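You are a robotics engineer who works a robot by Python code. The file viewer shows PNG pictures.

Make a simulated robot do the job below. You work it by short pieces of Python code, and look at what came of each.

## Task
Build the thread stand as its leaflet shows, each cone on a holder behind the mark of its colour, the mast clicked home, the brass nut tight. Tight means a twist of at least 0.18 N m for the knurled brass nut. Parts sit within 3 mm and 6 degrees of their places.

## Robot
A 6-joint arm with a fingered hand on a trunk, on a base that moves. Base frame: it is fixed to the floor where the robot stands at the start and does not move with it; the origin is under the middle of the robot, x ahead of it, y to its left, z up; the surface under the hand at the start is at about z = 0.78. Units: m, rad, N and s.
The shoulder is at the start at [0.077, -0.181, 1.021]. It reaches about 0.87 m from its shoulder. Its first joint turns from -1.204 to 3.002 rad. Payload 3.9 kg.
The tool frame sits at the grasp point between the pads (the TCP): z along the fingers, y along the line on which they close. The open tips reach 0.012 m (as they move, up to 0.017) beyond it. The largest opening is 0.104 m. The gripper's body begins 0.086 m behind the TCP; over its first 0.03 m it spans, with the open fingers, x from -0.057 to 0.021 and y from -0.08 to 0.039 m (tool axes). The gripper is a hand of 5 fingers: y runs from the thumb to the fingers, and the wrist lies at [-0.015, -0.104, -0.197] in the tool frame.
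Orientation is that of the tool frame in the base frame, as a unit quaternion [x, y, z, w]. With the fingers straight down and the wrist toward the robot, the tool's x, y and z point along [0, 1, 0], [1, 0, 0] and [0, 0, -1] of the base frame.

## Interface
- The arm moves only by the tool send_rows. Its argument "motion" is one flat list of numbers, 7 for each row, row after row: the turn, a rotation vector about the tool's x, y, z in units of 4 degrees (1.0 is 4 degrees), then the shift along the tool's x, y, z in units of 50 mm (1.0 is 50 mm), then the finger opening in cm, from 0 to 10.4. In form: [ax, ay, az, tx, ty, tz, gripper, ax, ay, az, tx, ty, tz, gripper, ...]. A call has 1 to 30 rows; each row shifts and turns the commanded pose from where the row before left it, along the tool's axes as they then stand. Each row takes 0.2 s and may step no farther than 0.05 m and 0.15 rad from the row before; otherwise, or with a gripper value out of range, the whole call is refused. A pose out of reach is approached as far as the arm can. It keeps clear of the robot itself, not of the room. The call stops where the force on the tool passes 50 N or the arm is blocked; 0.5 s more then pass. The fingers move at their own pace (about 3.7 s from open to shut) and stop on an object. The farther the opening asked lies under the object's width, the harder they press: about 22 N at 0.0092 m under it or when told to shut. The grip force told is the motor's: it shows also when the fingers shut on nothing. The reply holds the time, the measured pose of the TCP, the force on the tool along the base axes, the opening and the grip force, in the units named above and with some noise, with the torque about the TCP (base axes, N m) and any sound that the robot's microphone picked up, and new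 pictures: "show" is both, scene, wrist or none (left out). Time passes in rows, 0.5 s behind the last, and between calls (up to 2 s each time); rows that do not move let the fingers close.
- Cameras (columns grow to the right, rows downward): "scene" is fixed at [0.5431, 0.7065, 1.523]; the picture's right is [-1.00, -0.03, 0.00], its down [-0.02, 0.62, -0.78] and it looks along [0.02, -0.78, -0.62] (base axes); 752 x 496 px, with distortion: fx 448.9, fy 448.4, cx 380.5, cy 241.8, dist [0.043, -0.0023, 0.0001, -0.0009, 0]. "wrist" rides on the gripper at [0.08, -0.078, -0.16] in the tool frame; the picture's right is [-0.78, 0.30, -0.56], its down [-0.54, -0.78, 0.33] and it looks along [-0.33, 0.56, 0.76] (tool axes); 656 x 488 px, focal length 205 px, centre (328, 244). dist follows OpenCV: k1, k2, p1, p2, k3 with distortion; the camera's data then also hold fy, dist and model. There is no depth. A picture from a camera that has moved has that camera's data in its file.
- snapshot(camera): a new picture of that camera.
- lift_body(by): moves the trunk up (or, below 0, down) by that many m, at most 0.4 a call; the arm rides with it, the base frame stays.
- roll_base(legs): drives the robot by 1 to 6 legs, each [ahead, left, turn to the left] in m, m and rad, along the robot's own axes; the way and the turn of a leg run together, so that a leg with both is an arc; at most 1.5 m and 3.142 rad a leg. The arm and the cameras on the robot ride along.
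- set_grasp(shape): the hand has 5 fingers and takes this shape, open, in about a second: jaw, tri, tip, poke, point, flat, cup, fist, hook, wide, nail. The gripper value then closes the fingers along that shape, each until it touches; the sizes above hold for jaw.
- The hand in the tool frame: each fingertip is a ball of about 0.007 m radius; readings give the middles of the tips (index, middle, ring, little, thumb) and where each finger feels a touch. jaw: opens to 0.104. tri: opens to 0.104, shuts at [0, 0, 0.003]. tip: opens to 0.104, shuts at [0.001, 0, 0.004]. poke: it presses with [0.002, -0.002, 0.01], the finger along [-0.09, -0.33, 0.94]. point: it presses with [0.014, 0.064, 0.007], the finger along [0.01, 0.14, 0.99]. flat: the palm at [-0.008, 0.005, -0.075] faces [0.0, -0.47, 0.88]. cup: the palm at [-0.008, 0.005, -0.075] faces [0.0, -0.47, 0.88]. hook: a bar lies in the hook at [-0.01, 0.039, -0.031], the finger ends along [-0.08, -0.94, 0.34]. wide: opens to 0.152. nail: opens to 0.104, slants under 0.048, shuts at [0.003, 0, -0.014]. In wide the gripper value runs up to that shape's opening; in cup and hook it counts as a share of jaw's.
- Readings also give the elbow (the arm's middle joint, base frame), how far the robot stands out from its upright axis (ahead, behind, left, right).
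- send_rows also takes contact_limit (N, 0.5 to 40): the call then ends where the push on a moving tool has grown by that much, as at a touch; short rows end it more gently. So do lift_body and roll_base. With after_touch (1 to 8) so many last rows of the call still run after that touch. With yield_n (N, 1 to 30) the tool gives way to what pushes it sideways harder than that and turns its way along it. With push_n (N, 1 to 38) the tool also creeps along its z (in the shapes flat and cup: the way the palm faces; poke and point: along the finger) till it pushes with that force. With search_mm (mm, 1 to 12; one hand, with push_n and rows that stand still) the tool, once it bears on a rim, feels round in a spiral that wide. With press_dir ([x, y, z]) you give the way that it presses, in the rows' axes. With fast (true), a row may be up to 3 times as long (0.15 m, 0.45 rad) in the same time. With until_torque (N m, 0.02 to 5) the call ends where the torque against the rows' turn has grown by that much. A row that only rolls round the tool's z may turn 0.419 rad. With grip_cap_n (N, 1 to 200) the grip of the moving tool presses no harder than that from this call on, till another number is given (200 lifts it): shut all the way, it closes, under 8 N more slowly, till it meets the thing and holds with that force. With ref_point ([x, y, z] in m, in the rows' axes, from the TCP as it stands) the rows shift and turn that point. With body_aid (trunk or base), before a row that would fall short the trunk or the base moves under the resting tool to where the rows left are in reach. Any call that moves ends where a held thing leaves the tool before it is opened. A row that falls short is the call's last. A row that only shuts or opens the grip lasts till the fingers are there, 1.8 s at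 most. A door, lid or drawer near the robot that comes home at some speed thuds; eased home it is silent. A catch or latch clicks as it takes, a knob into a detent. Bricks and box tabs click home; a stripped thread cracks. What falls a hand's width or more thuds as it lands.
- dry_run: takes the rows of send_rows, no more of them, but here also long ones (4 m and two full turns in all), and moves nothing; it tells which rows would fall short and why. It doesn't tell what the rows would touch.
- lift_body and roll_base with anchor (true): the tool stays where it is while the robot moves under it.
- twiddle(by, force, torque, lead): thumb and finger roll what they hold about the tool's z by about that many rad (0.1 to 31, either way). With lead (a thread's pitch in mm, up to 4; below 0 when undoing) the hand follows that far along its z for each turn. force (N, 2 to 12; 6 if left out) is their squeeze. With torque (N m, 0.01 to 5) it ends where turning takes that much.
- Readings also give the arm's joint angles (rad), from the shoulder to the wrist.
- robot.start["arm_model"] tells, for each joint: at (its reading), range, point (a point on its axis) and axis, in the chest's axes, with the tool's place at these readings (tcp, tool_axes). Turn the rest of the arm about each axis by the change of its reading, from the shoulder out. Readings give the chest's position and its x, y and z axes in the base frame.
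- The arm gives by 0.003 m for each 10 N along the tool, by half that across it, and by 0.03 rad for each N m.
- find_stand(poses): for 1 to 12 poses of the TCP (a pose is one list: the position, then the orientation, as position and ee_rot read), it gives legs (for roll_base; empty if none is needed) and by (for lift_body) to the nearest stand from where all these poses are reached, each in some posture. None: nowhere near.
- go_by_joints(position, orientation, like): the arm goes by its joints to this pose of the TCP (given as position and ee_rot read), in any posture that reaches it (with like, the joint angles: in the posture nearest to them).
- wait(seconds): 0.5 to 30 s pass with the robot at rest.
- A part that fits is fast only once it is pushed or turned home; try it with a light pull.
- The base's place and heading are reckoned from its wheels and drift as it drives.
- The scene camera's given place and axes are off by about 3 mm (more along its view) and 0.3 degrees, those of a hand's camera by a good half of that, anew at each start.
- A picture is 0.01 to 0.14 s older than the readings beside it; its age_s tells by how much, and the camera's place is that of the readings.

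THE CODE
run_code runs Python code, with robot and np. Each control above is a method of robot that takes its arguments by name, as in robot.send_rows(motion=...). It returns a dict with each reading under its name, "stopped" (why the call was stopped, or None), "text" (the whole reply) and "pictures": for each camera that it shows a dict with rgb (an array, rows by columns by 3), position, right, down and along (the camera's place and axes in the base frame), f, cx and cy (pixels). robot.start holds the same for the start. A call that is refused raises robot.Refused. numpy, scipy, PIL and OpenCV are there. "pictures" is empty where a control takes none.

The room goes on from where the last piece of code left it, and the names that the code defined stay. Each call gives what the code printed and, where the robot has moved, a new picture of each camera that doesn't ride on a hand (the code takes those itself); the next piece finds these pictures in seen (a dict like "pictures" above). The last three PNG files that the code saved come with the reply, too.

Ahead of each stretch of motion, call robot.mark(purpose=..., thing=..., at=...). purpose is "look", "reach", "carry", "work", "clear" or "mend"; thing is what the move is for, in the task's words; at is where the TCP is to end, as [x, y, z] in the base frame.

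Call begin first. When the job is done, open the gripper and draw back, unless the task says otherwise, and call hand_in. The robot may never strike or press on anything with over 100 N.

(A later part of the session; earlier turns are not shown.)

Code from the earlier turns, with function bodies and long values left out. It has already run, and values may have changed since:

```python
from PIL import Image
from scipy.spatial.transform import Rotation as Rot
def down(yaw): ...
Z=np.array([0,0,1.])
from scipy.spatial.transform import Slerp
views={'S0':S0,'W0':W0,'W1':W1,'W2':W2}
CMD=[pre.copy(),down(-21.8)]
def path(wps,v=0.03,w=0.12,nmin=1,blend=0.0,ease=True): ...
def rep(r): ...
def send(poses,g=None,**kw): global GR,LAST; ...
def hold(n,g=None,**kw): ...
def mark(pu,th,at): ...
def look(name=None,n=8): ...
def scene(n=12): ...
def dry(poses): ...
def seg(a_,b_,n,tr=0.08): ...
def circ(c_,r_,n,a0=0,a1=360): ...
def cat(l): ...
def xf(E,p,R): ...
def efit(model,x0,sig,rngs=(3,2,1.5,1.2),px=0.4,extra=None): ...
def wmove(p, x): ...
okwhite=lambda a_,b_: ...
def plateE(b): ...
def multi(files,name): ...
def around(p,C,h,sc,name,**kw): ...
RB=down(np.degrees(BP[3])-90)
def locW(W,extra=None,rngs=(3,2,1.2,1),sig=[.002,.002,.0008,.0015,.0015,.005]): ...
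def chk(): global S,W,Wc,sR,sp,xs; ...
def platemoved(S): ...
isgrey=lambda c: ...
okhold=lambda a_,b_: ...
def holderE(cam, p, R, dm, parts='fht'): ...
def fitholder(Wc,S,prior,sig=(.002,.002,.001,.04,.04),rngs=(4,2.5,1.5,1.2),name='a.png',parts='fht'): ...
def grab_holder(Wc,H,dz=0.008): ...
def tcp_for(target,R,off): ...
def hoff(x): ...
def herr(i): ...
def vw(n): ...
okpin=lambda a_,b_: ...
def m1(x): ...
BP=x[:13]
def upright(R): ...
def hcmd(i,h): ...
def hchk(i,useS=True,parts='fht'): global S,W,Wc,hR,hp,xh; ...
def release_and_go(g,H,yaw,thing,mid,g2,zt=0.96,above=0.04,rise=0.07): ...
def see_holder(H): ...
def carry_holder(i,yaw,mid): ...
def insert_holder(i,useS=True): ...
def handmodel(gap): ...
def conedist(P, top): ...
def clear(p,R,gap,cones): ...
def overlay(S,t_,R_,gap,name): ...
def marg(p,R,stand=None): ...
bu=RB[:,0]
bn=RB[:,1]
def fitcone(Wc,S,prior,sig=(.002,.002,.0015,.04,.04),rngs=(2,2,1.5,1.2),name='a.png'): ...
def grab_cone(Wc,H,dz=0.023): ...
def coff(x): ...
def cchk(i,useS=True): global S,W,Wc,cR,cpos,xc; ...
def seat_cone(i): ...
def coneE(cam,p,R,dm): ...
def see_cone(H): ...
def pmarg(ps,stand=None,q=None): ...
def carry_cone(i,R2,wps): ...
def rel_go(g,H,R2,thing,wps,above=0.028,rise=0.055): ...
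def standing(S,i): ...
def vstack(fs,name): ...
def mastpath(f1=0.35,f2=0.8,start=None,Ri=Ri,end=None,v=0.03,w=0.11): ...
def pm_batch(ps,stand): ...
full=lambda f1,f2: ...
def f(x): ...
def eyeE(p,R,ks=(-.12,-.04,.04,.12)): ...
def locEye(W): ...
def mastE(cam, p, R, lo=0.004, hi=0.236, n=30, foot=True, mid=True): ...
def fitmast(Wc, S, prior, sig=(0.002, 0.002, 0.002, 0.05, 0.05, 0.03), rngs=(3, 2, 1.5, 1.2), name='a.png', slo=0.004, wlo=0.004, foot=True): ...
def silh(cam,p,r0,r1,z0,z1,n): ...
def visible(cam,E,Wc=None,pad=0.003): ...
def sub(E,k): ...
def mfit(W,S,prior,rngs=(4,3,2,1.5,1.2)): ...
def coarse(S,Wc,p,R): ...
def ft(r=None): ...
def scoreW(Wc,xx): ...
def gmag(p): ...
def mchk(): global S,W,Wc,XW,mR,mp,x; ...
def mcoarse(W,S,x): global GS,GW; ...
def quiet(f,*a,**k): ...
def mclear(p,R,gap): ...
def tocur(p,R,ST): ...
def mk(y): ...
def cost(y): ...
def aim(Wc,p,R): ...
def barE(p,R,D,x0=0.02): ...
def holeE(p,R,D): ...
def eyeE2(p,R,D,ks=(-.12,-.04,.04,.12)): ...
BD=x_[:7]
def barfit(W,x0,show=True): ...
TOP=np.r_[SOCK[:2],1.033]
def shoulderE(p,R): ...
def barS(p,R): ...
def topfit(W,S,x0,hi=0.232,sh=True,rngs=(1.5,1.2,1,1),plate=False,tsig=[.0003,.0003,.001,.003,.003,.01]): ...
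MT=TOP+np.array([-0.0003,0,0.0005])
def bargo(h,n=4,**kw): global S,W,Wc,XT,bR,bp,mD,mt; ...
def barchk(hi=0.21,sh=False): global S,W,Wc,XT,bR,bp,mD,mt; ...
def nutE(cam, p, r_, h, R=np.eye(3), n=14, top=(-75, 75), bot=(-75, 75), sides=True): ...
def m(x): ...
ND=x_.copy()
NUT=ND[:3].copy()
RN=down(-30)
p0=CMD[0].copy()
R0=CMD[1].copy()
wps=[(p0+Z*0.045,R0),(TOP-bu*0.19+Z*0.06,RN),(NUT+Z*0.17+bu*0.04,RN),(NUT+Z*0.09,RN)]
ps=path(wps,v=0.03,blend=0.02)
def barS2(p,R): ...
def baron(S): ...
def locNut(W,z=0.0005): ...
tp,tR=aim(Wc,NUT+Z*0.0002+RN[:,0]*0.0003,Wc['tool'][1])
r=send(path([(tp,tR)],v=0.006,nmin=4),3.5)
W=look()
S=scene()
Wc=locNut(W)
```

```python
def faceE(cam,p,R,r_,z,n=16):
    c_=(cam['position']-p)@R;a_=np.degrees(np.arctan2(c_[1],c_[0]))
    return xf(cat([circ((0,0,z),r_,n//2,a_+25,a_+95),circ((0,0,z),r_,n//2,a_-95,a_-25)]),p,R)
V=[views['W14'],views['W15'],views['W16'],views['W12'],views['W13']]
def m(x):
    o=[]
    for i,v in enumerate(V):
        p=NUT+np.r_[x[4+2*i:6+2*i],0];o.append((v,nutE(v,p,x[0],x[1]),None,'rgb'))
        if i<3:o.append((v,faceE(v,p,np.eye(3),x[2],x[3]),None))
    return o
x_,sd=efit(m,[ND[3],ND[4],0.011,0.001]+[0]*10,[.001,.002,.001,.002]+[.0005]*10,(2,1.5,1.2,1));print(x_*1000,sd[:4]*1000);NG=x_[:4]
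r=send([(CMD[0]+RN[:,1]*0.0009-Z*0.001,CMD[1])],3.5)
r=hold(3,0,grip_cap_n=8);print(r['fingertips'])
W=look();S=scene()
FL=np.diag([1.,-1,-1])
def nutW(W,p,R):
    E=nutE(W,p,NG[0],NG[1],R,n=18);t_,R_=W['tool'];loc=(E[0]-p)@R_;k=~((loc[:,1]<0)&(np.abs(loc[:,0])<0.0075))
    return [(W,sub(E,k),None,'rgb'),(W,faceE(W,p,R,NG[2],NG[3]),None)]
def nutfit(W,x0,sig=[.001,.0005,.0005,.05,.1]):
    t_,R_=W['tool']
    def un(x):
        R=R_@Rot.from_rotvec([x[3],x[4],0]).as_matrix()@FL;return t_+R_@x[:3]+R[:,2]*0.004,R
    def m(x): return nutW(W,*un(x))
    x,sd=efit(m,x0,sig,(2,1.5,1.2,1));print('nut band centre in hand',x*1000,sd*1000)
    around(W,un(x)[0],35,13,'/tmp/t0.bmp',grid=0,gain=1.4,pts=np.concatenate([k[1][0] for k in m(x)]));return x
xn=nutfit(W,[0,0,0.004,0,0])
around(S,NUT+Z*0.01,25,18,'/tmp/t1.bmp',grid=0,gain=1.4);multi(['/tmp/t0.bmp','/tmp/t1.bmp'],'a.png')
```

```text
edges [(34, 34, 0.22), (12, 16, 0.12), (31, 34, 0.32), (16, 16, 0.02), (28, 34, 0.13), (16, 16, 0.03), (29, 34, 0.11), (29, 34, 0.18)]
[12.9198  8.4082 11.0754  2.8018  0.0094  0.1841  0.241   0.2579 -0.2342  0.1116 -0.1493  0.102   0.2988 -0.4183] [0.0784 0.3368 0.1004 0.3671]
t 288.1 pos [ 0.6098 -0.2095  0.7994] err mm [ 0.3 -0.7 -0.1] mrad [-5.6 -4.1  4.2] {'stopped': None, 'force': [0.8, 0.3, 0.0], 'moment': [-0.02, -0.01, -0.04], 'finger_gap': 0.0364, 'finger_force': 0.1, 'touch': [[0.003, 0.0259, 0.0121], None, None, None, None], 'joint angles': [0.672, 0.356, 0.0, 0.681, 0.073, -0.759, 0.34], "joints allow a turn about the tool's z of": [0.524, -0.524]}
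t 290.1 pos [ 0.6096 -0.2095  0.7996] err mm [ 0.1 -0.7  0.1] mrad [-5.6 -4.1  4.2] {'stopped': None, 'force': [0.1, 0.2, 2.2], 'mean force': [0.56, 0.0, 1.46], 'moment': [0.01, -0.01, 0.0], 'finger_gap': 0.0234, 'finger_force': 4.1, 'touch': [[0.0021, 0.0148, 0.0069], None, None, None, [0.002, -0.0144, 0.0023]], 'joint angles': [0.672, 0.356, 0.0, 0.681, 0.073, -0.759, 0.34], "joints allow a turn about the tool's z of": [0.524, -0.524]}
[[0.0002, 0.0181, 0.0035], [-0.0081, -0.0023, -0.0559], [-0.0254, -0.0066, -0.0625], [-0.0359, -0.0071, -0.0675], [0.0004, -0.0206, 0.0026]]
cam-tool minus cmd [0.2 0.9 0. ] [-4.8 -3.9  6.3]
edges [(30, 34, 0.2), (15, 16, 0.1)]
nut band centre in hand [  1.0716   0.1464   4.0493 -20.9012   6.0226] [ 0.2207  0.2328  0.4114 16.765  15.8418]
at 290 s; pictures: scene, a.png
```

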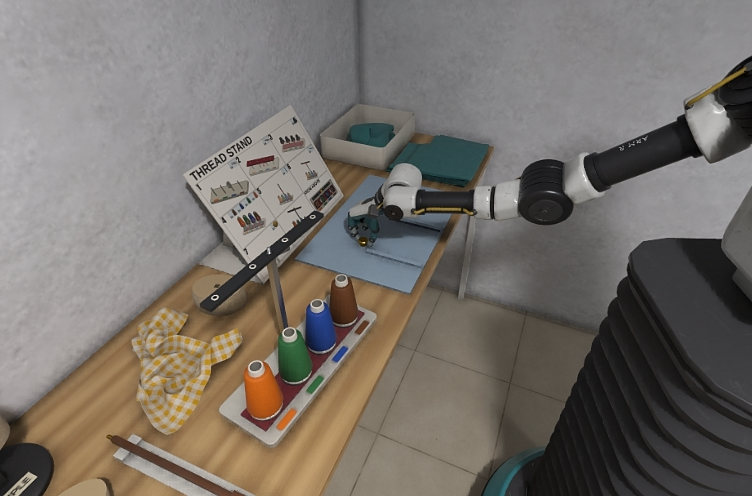

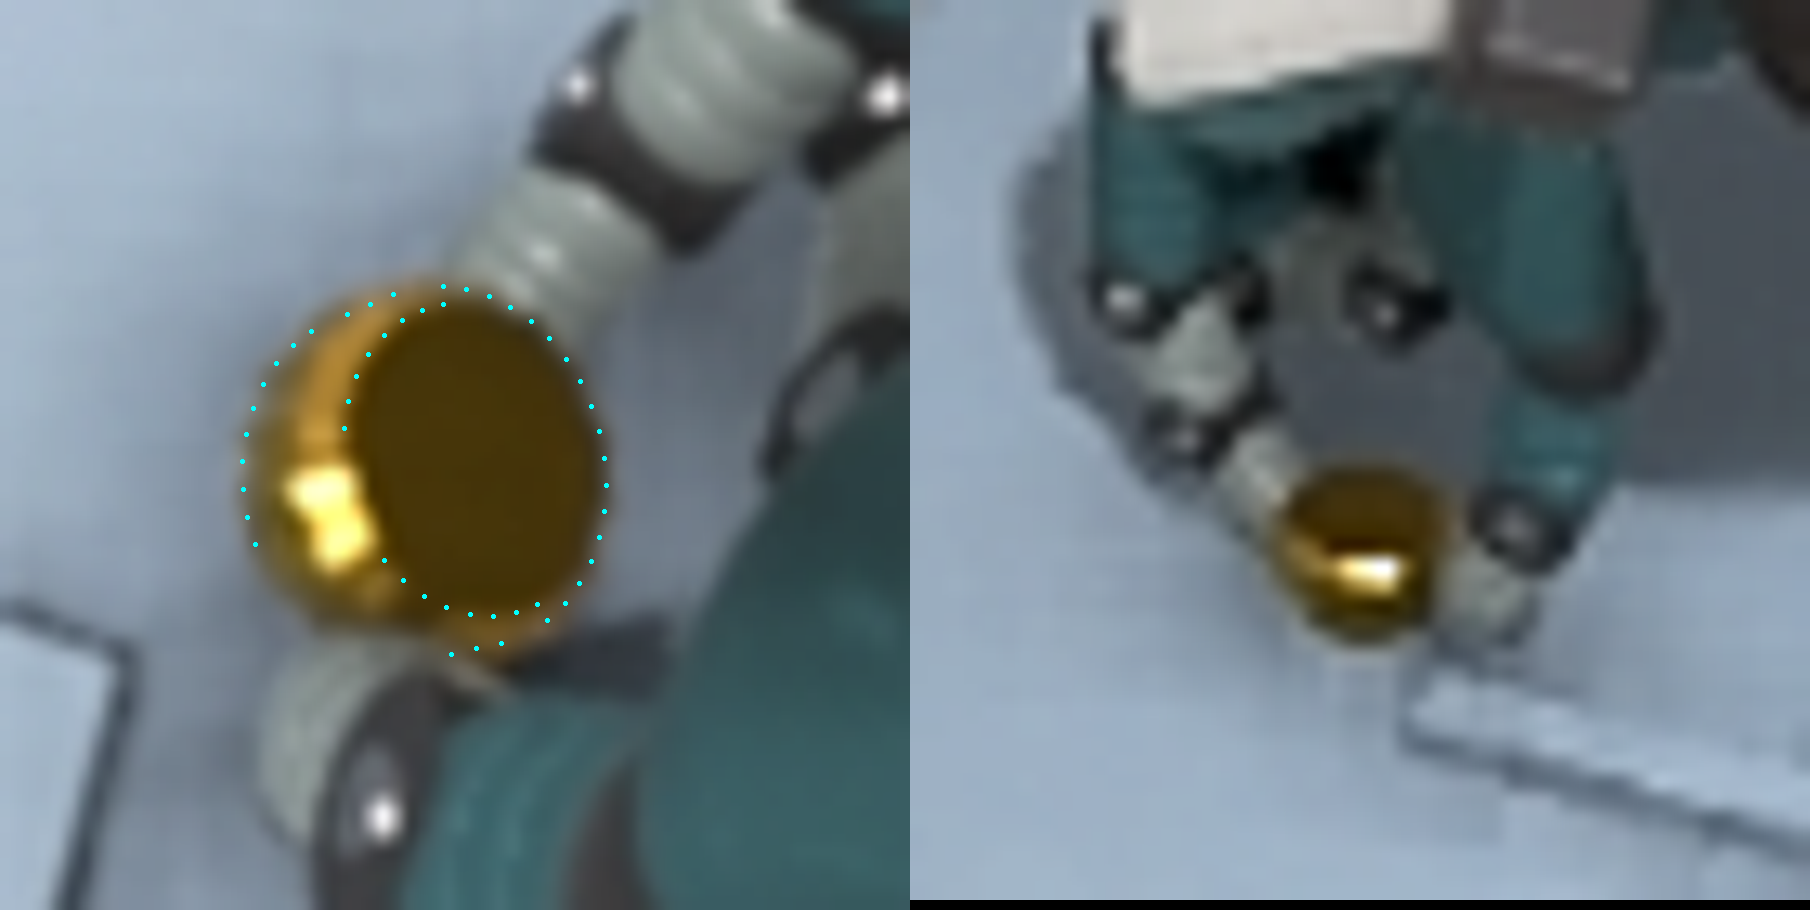

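```python
RTN=down(0)
p0=CMD[0].copy();R0=CMD[1].copy()
mark('carry','brass nut',MT+Z*0.045)
r=send([(p0+Z*z,R0) for z in(0.001,0.003,0.008,0.016,0.028,0.042)]);print(r['fingertips'])
W=look();S=scene();xn=nutfit(W,xn)
around(S,W['tool'][0],25,18,'/tmp/t1.bmp',grid=0,gain=1.4);multi(['/tmp/t0.bmp','/tmp/t1.bmp'],'a.png')
```

```text
t 291.8 pos [ 0.6103 -0.2086  0.8429] err mm [0.8 0.2 1.4] mrad [-5.6 -4.1  4.2] {'stopped': None, 'force': [0.1, 0.8, -1.0], 'moment': [-0.02, -0.01, 0.01], 'finger_gap': 0.0248, 'finger_force': 3.3, 'touch': [[0.0011, 0.013, 0.0033], None, None, None, [0.0014, -0.0128, 0.0029]], 'joint angles': [0.62, 0.386, 0.0, 0.902, 0.099, -0.934, 0.351], "joints allow a turn about the tool's z of": [0.873, -0.698]}
[[0.0002, 0.0181, 0.0035], [-0.0078, -0.0042, -0.055], [-0.0247, -0.0066, -0.0631], [-0.0374, -0.0072, -0.0686], [-0.0005, -0.0193, 0.0022]]
cam-tool minus cmd [1.1 0.6 1. ] [-3.4 -5.9  5.6]
edges [(30, 34, 0.28), (15, 16, 0.02)]
nut band centre in hand [  1.1038   0.3579   4.0896 -16.9759 -20.3729] [ 0.221   0.2363  0.4139 16.4324 17.3655]
at 292 s; pictures: scene, a.png
```

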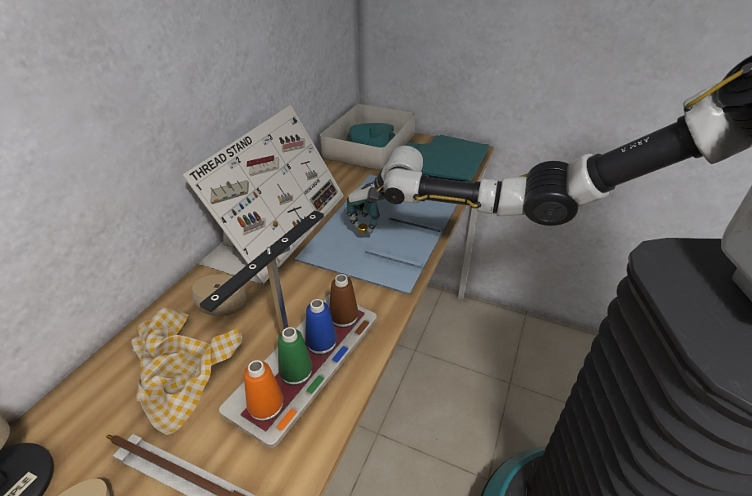

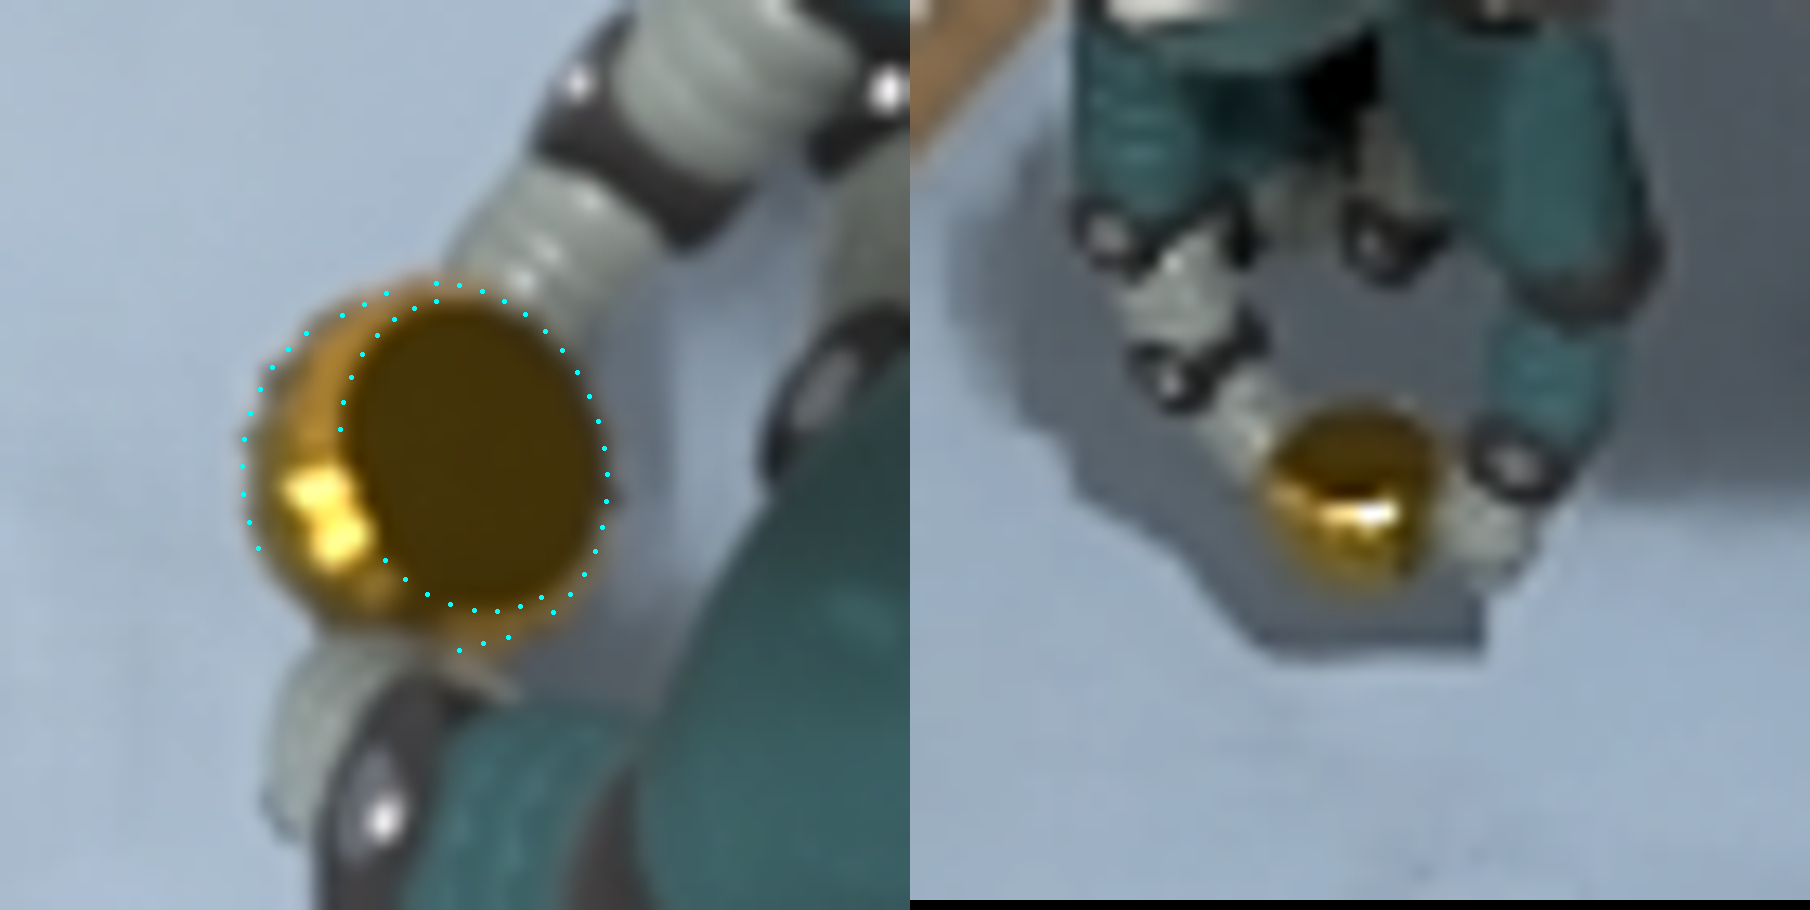

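```python
p0=CMD[0].copy();R0=CMD[1].copy();sl=Slerp([0,1],Rot.from_matrix([R0,RTN]))
wps=[(NUT+Z*0.2+bu*0.06-bn*0.02,sl(0.35).as_matrix()),(TOP-bu*0.19+Z*0.062,sl(0.7).as_matrix()),(TOP-bu*0.03+Z*0.06,RTN),(TOP+Z*0.048-bu*0.002,RTN)]
ps=path(wps,v=0.024,blend=0.04);print(len(ps),pmarg(ps),dry(ps[:30]));print([((p-TOP)@RB*1000).round().tolist() for p,R in ps[-16:]])
assert dry(ps[:30])=='ok'
mark('carry','brass nut',ps[-1][0])
r=send(ps);print(r['fingertips'])
W=look();S=scene();xn=nutfit(W,xn)
around(S,W['tool'][0]-Z*0.015,30,15,'/tmp/t1.bmp',grid=0,gain=1.4);multi(['/tmp/t0.bmp','/tmp/t1.bmp'],'a.png');Image.fromarray(W['rgb']).resize((1312,976)).save('c.png')
```

```text
27 (array([44, 47, 49, 51, 53, 54, 55, 56, 57, 57, 54, 50, 46, 42, 39, 37, 37, 39, 41, 44, 47, 50, 52, 49, 46, 42, 39]), np.float64(0.07), array([ 1.1393, -0.1567,  0.8303, -0.1347, -1.3207,  0.0976])) ok
[[-267.0, 23.0, 2.0], [-250.0, 18.0, -13.0], [-232.0, 12.0, -28.0], [-214.0, 7.0, -42.0], [-194.0, 4.0, -52.0], [-174.0, 1.0, -59.0], [-153.0, 0.0, -61.0], [-133.0, 0.0, -61.0], [-113.0, -0.0, -61.0], [-94.0, 0.0, -61.0], [-76.0, 0.0, -61.0], [-60.0, 0.0, -60.0], [-44.0, 0.0, -58.0], [-29.0, 0.0, -57.0], [-15.0, 0.0, -54.0], [-2.0, -0.0, -48.0]]
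t 298.3 pos [0.7407 0.1374 1.0812] err mm [-2.8  2.   0.2] mrad [ 2.8 -5.7  0. ] {'stopped': None, 'force': [-0.5, 0.6, 0.1], 'moment': [-0.01, -0.01, 0.0], 'finger_gap': 0.0255, 'finger_force': 3.7, 'touch': [[0.0008, 0.0135, 0.0049], None, None, None, [0.001, -0.0132, 0.0028]], 'joint angles': [1.119, -0.164, 0.0, 0.88, -0.143, -1.339, 0.098], "joints allow a turn about the tool's z of": [0.873, -0.698]}
[[0.0002, 0.0181, 0.0035], [-0.0078, -0.0042, -0.055], [-0.0247, -0.0066, -0.0631], [-0.0363, -0.0071, -0.068], [-0.0005, -0.0193, 0.0022]]
cam-tool minus cmd [-1.3  2.5 -0.4] [ 3.8 -8.8  1.7]
edges [(29, 34, 0.3), (14, 16, 0.1)]
nut band centre in hand [  1.7235   0.4513   4.0799 -33.2665  18.0313] [ 0.2374  0.2337  0.417  18.0731 17.3169]
at 298 s; pictures: scene, a.png, c.png
```

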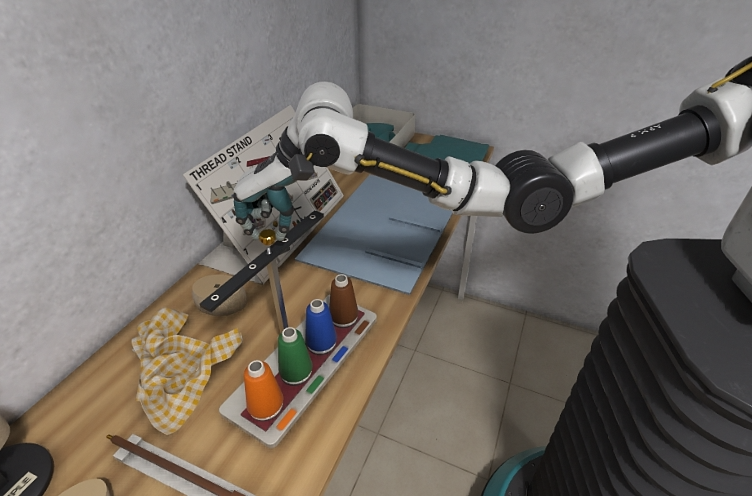

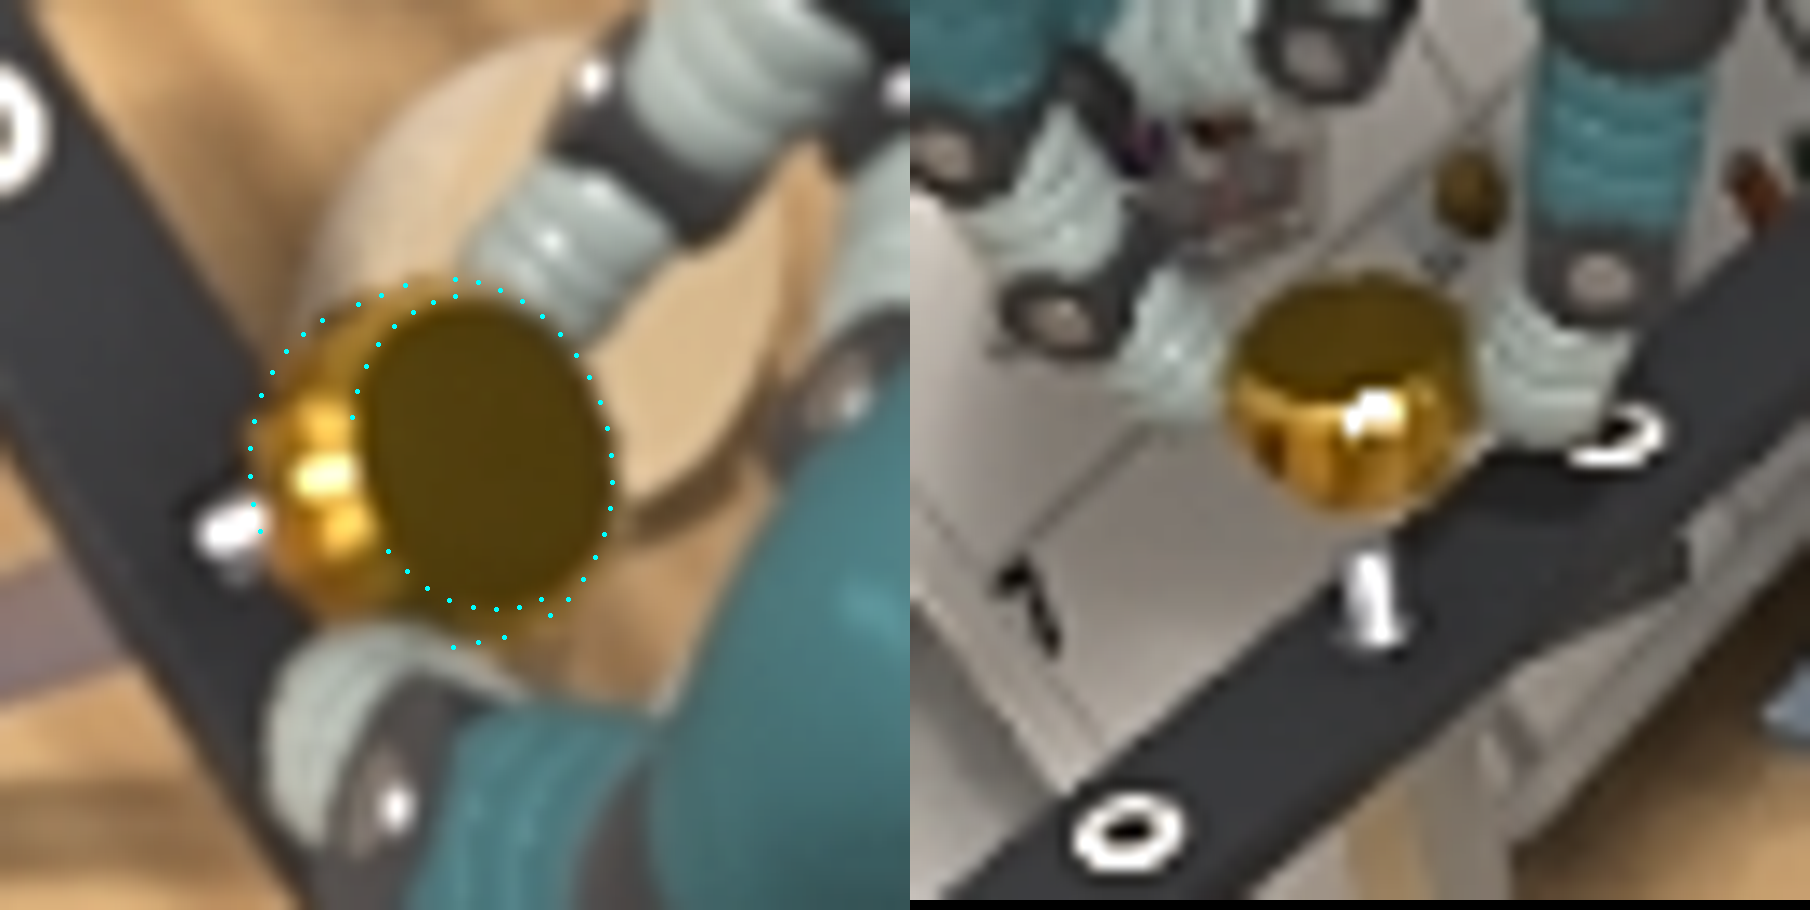

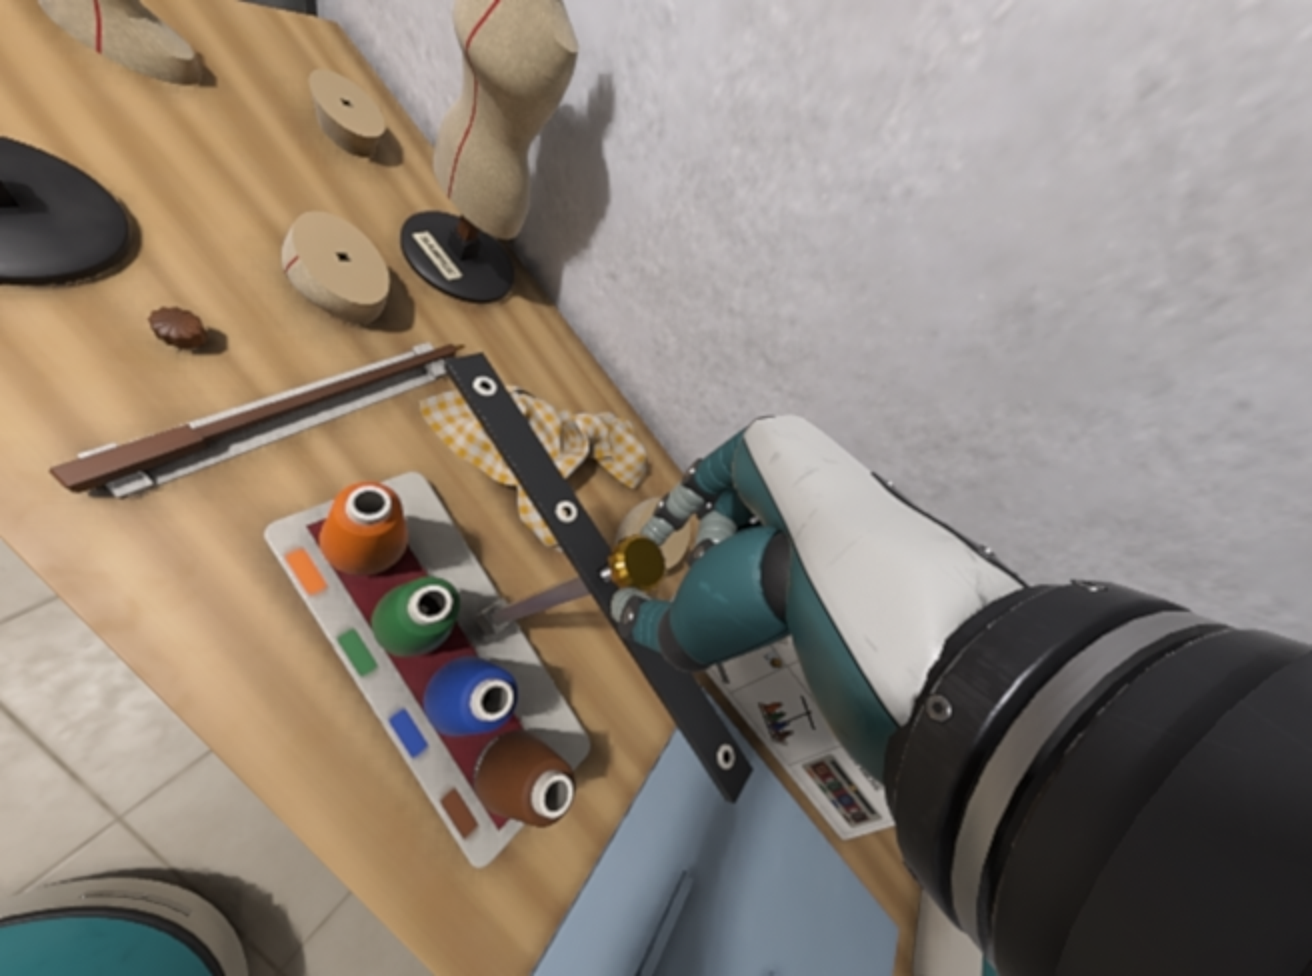

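```python
XB=np.r_[0,0,-0.00026,-0.01,0,-0.018]
XN=np.r_[0,0,0.0005,0,0,0.004,XB,xn]
def ntfit(W,S,x0,rngs=(1.5,1.2,1,1),nsig=[.001,.0005,.0005,.03,.08]):
    def un(x):
        Wc=wmove(W,x[:6]);t_,R_=Wc['tool'];R=R_@Rot.from_rotvec([x[15],x[16],0]).as_matrix()@FL
        return Wc,MT+Z*0.0085+x[6:9],RB@Rot.from_rotvec(x[9:12]).as_matrix(),t_+R_@x[12:15]+R[:,2]*0.004,R
    def m(x):
        Wc,bp,bR,p,R=un(x)
        return [(Wc,plateE(BP),okwhite),(Wc,eyeE2(bp,bR,BD,(-.12,.04,.12)),None),(Wc,barE(bp,bR,BD,0.03),None),(S,eyeE2(bp,bR,BD,(-.12,.04,.12)),None),(S,barS(bp,bR),None),(S,nutE(S,p,NG[0],NG[1],R,bot=None),None,'rgb'),(S,faceE(S,p,R,NG[2],NG[3]),None)]+nutW(Wc,p,R)
    x,sd=efit(m,x0,[.003,.003,.003,.002,.002,.005]+[.0002,.0002,.0003,.01,.01,.03]+nsig,rngs);print(x*1000,sd[12:]*1000)
    Wc,bp,bR,p,R=un(x);M=m(x)
    around(Wc,p,35,12,'/tmp/t0.bmp',grid=0,gain=1.3,pts=np.concatenate([k[1][0] for k in M if k[0] is not S]));around(S,MT+Z*0.02,28,15,'/tmp/t1.bmp',grid=0,gain=1.3,pts=np.concatenate([k[1][0] for k in M if k[0] is S]));multi(['/tmp/t0.bmp','/tmp/t1.bmp'],'a.png')
    nb=p-R[:,2]*0.0145;bt=np.r_[MT[:2],bp[2]-0.0007]
    print('nut bottom - bar top (x,y,z)',(nb-bt)*1000,'band centre',(p-R[:,2]*0.004-bt)*1000,'axis',R[:2,2]*1000,'tcp',(Wc['tool'][0]-bt)*1000)
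    return x,Wc,nb,R,bt
XN,Wc,nb,nR,bt=ntfit(W,S,XN)
```

```text
edges [(119, 210, 0.1), (80, 84, 0.19), (74, 78, 0.2), (78, 84, 0.1), (78, 78, 0.1), (20, 20, 0.2), (13, 16, 0.09), (26, 34, 0.31), (14, 16, 0.1)]
[ -1.2235  -1.1107  -0.0619   0.6246  -0.2187   2.3212   0.0233  -0.0322  -0.3198 -12.2064  -0.9283 -17.9403   1.5022   0.3682   3.9824 -21.5337
 -16.2951] [ 0.2111  0.1839  0.3197 13.4587 14.6776]
nut bottom - bar top (x,y,z) [-2.4512  1.0078 25.0839] band centre [-2.7729  1.131  35.5782] axis [-30.6423  11.7356] tcp [-3.1711 -0.3905 39.5505]
at 298 s; pictures: a.png
```

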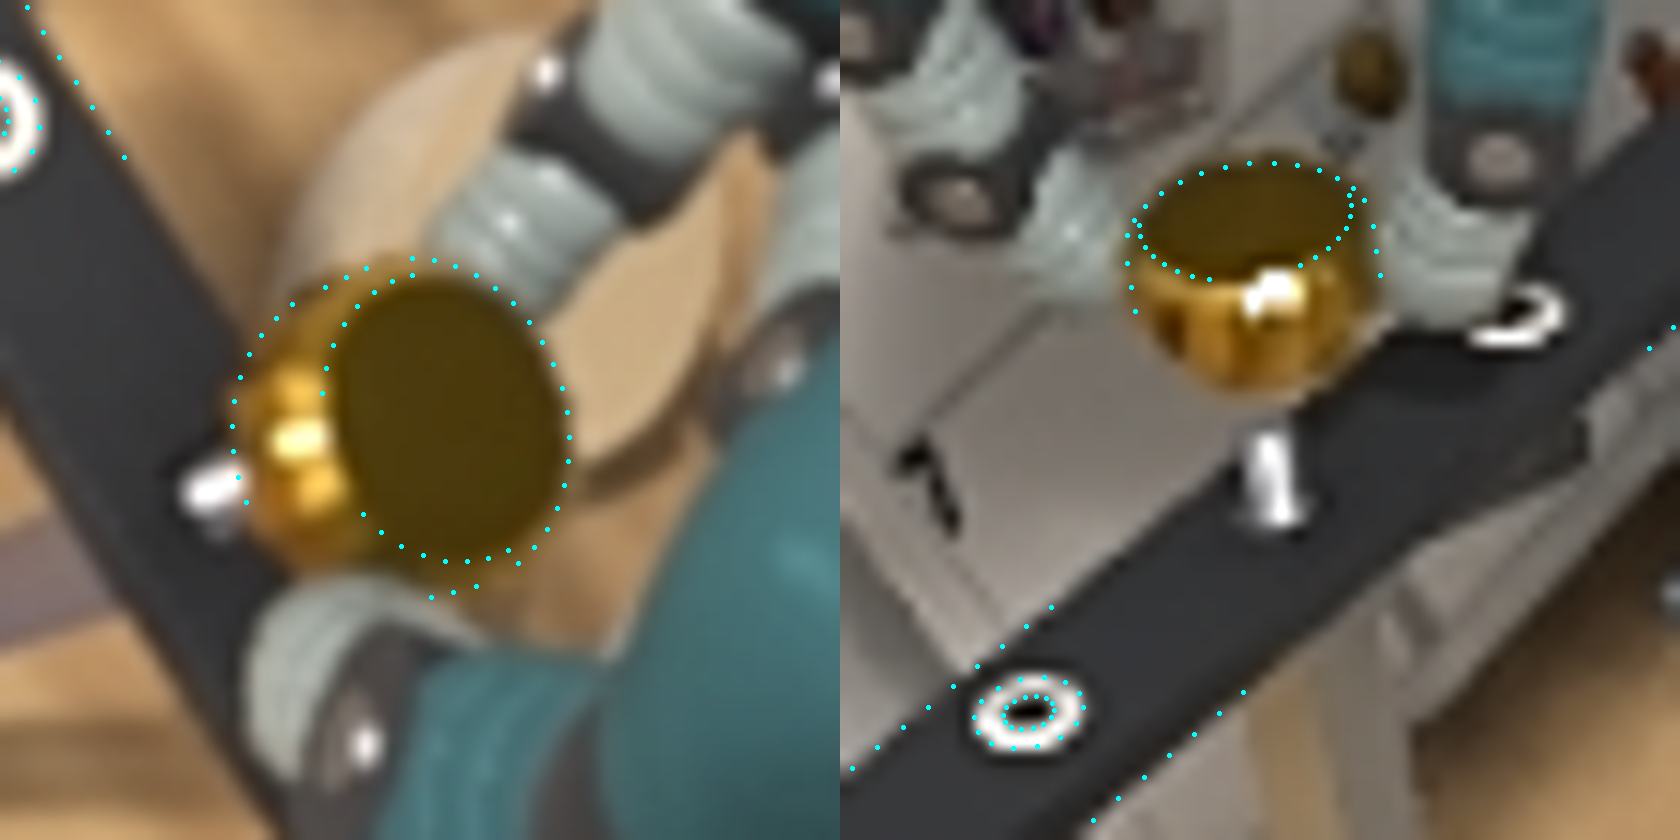

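```python
def nchk():
    global W,S,XN,Wc,nb,nR,bt
    W=look();S=scene();XN,Wc,nb,nR,bt=ntfit(W,S,np.r_[-0.0005,-0.0005,0.0003,0,0,0.003,XB[:3],XN[9:12],XN[12:]])
e=bt+Z*0.0135-nb;tp=CMD[0]+e*[0.8,0.8,1];tR=CMD[1]@Wc['tool'][1].T@upright(Wc['tool'][1]@FL)@FL
print(e,Rot.from_matrix(CMD[1].T@tR).as_rotvec())
mark('carry','brass nut',tp)
r=send(path([(tp,tR)],v=0.004,nmin=4));nchk()
```

```text
[ 0.0025 -0.001  -0.0116] [ 0.0091 -0.0044  0.    ]
t 299.5 pos [0.7443 0.1362 1.0718] err mm [-1.2  1.6  2.4] mrad [-1.2 -6.2  1.4] {'stopped': None, 'force': [-1.0, -0.8, -0.5], 'moment': [0.0, -0.02, 0.03], 'finger_gap': 0.0255, 'finger_force': 4.2, 'touch': [[0.0011, 0.0129, 0.0045], None, None, None, [0.002, -0.013, 0.0037]], 'joint angles': [1.122, -0.162, 0.0, 0.838, -0.148, -1.311, 0.099], "joints allow a turn about the tool's z of": [0.698, -0.698]}
cam-tool minus cmd [-0.2  2.5  1.2] [ 0.1 -9.5  3. ]
edges [(114, 210, 0.1), (84, 84, 0.1), (77, 78, 0.2), (80, 84, 0.1), (78, 78, 0.1), (20, 20, 0.22), (11, 16, 0.14), (23, 34, 0.24), (15, 16, 0.09)]
[ -1.8244  -0.8932  -0.5683   0.6966   0.6418   1.062    0.0275  -0.0285  -0.2956 -13.249   -0.6148 -18.469    1.4085   0.2542   3.9675 -11.6452
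 -29.1955] [ 0.2137  0.1856  0.3191 13.6817 15.136 ]
nut bottom - bar top (x,y,z) [-0.339   0.0653 14.5484] band centre [-0.4607  0.41   25.042 ] axis [-11.5861  32.8296] tcp [-0.7084 -0.9848 29.0147]
at 300 s; pictures: scene, a.png
```

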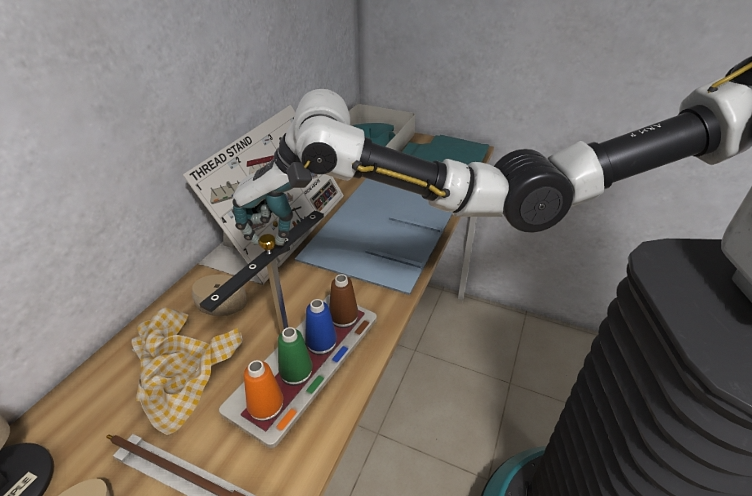

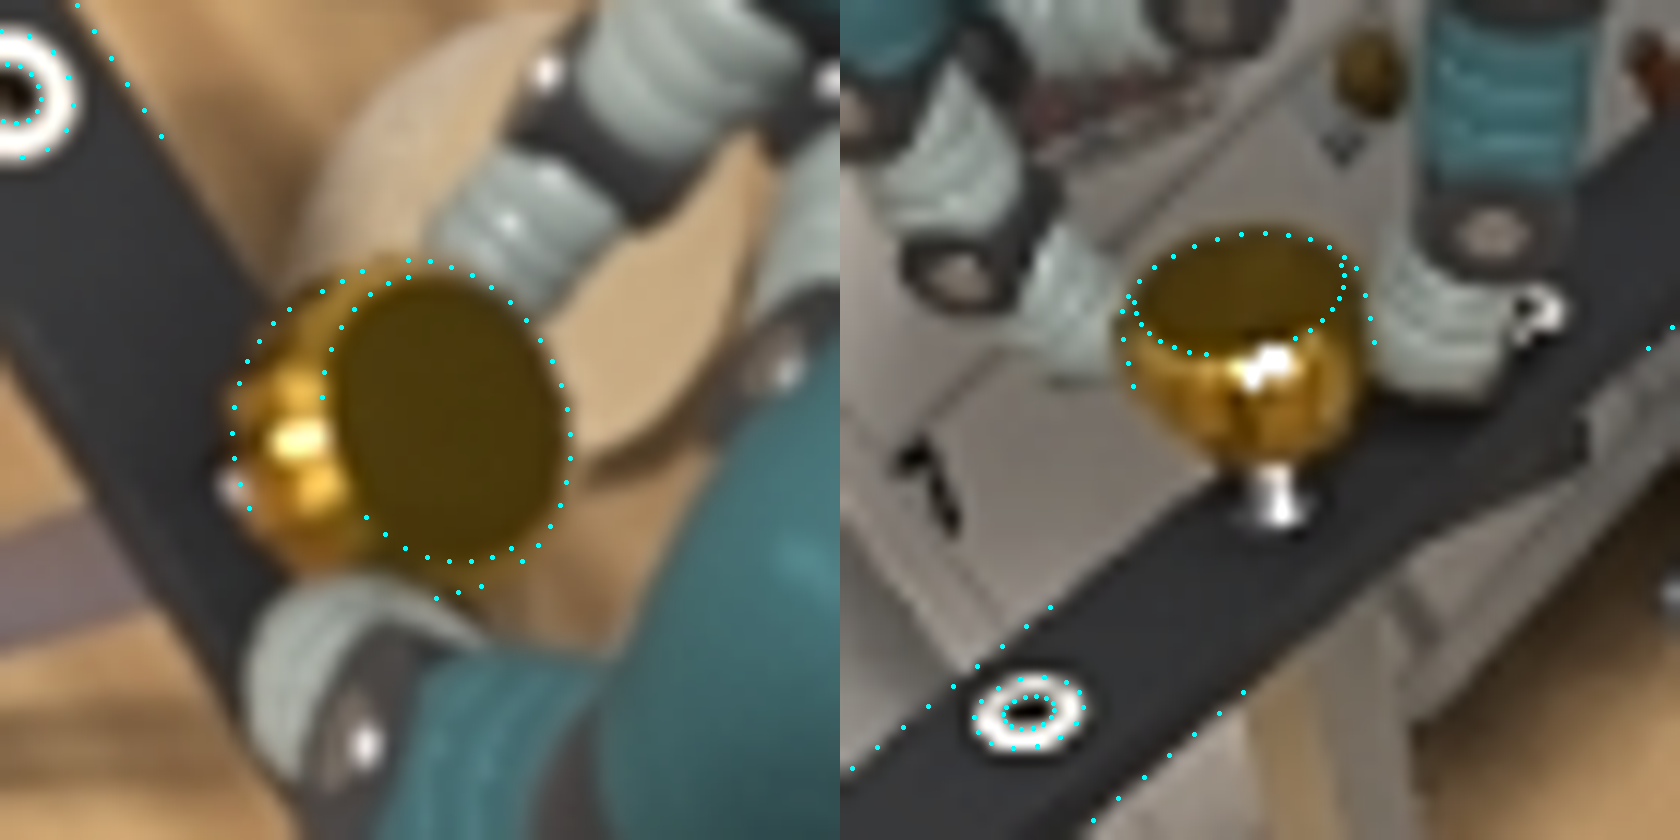

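```python
p0=CMD[0].copy();R0=CMD[1].copy()
ps=[(p0-Z*0.0008*k,R0) for k in range(1,15)]
mark('carry','brass nut',ps[-1][0])
r=send(ps,contact_limit=2);nchk()
```

```text
t 302.6 pos [0.7446 0.1355 1.0609] err mm [0. 0. 0.] mrad [0. 0. 0.] {'stopped': "stopped in row 13: the force on the tool changed by as much as was asked; the commanded pose now lies on the row's line, as far along as the tool got", 'force': [1.9, 1.3, -0.7], 'moment': [0.0, -0.01, -0.03], 'finger_gap': 0.0255, 'finger_force': 3.7, 'touch': [[0.001, 0.0137, 0.0029], None, None, None, [0.0013, -0.0122, 0.0026]], 'joint angles': [1.105, -0.161, 0.0, 0.836, -0.15, -1.293, 0.099], "joints allow a turn about the tool's z of": [0.698, -0.698], 'stopped in row 13': "the force on the tool changed by as much as was asked; the commanded pose now lies on the row's line, as far along as the tool got"}
cam-tool minus cmd [-0.7  1.3 -1.9] [ 1.8 -1.1 -0.2]
edges [(117, 210, 0.1), (84, 84, 0.1), (75, 78, 0.1), (78, 84, 0.1), (78, 78, 0.1), (20, 20, 0.21), (11, 16, 0.09), (24, 34, 0.26), (15, 16, 0.08)]
[ -0.5782  -1.7406   0.3734   0.7383  -1.9047   2.74    -0.1135  -0.0678  -0.262  -13.6211   0.0816 -18.8562   1.332    0.6218   3.4924  -5.5532
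 -29.2116] [ 0.2102  0.1864  0.3122 13.2875 15.1406]
nut bottom - bar top (x,y,z) [-0.1754 -1.1051  4.3204] band centre [-0.2368 -0.7657 14.8147] axis [-5.8469 32.3254] tcp [-0.8539 -2.0892 18.3112]
at 303 s; pictures: scene, a.png
```

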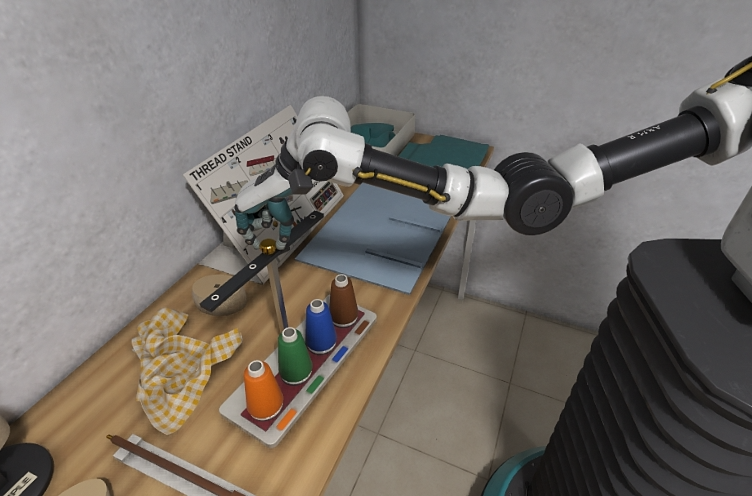

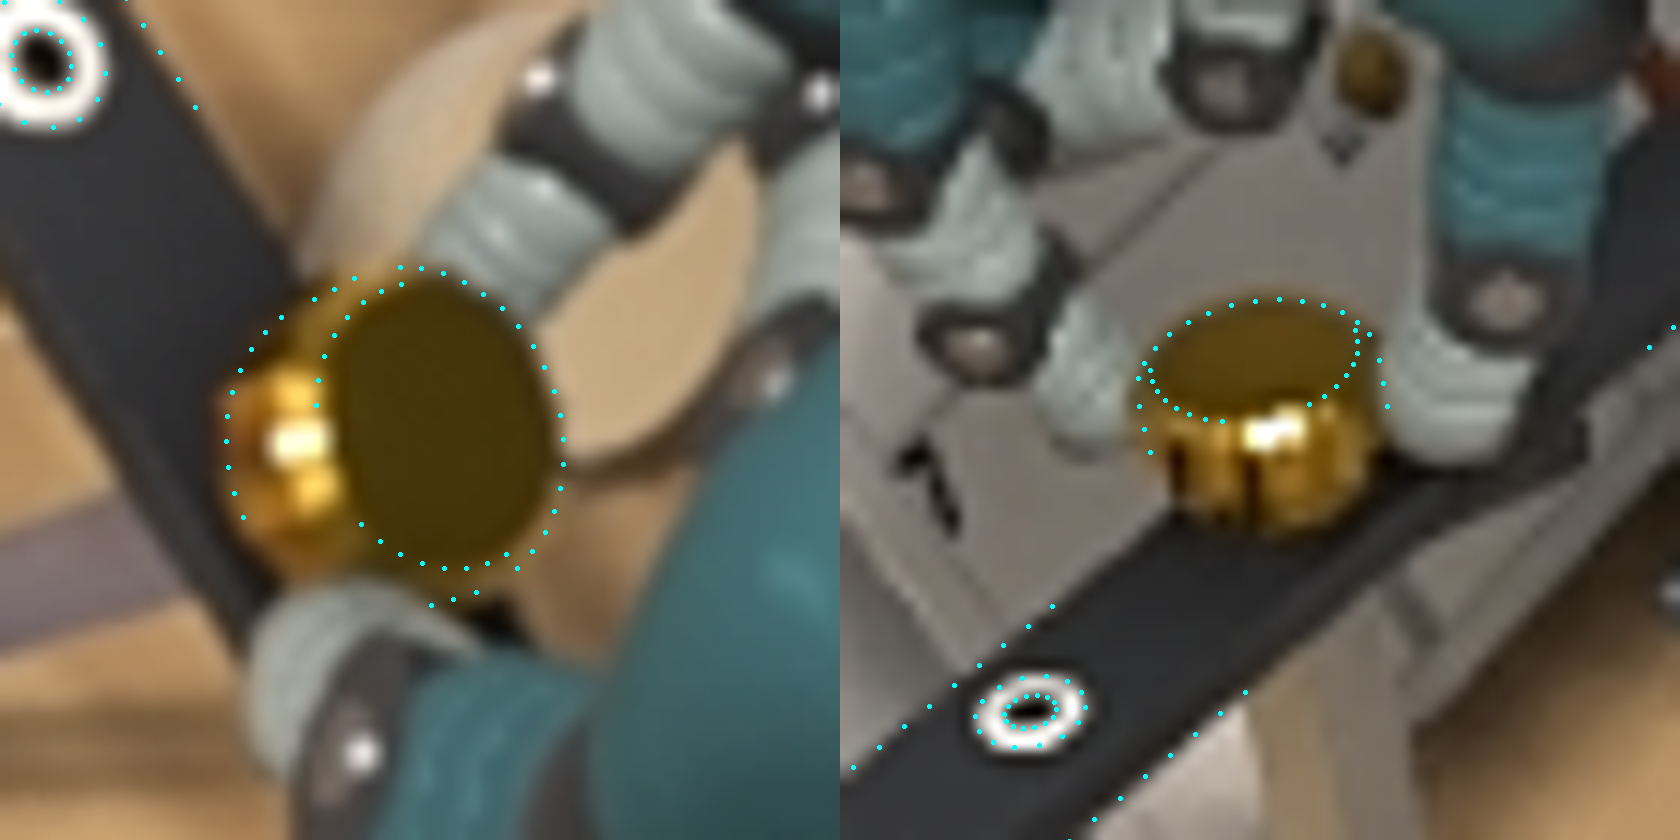

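```python
p0=CMD[0].copy();R0=CMD[1].copy();e=np.array([0.0004,0.0008,0])
ps=[(p0+e-Z*0.0005*k,R0) for k in range(0,8)]
mark('work','brass nut',ps[-1][0])
r=send(ps,contact_limit=2);r=robot.wait(seconds=0.5);LAST=r;rep(r);nchk()
```

```text
t 304.5 pos [0.7439 0.1362 1.06  ] err mm [0. 0. 0.] mrad [0. 0. 0.] {'stopped': "stopped in row 7: the force on the tool changed by as much as was asked; the commanded pose now lies on the row's line, as far along as the tool got", 'force': [0.3, -0.7, 1.0], 'moment': [0.0, -0.01, 0.01], 'finger_gap': 0.0255, 'finger_force': 4.2, 'touch': [[0.0005, 0.0141, 0.0035], None, None, None, [0.0012, -0.0131, 0.0017]], 'joint angles': [1.11, -0.162, 0.0, 0.822, -0.15, -1.286, 0.101], "joints allow a turn about the tool's z of": [0.698, -0.698], 'stopped in row 7': "the force on the tool changed by as much as was asked; the commanded pose now lies on the row's line, as far along as the tool got"}
t 305.0 pos [0.7437 0.136  1.0602] err mm [-0.2 -0.2  0.2] mrad [0. 0. 0.] {'stopped': None, 'force': [0.6, -0.2, 0.4], 'mean force': [0.31, -0.6, 0.13], 'moment': [0.02, -0.02, 0.0], 'finger_gap': 0.0255, 'finger_force': 4.0, 'touch': [[0.0007, 0.0144, 0.0044], None, None, None, [0.0009, -0.0128, 0.0021]], 'joint angles': [1.108, -0.162, 0.0, 0.829, -0.15, -1.29, 0.101]}
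cam-tool minus cmd [-0.7  1.3 -0.5] [ 0.5 -1.3  0.1]
edges [(116, 210, 0.11), (84, 84, 0.1), (75, 78, 0.1), (78, 84, 0.1), (78, 78, 0.1), (20, 20, 0.25), (10, 16, 0.1), (24, 34, 0.34), (14, 16, 0.1)]
[  0.456   -1.7109  -0.399    1.9559  -1.6959   2.2854  -0.0033   0.0155  -0.302  -14.4658  -0.4426 -19.1706   0.7154   0.5153   3.3123  -6.4915
 -19.0708] [ 0.209   0.1857  0.3145 13.9064 15.0099]
nut bottom - bar top (x,y,z) [ 0.0102 -0.8701  4.2825] band centre [-0.0601 -0.6365 14.7797] axis [-6.6962 22.2442] tcp [-0.5731 -1.3433 18.0943]
at 305 s; pictures: scene, a.png
```

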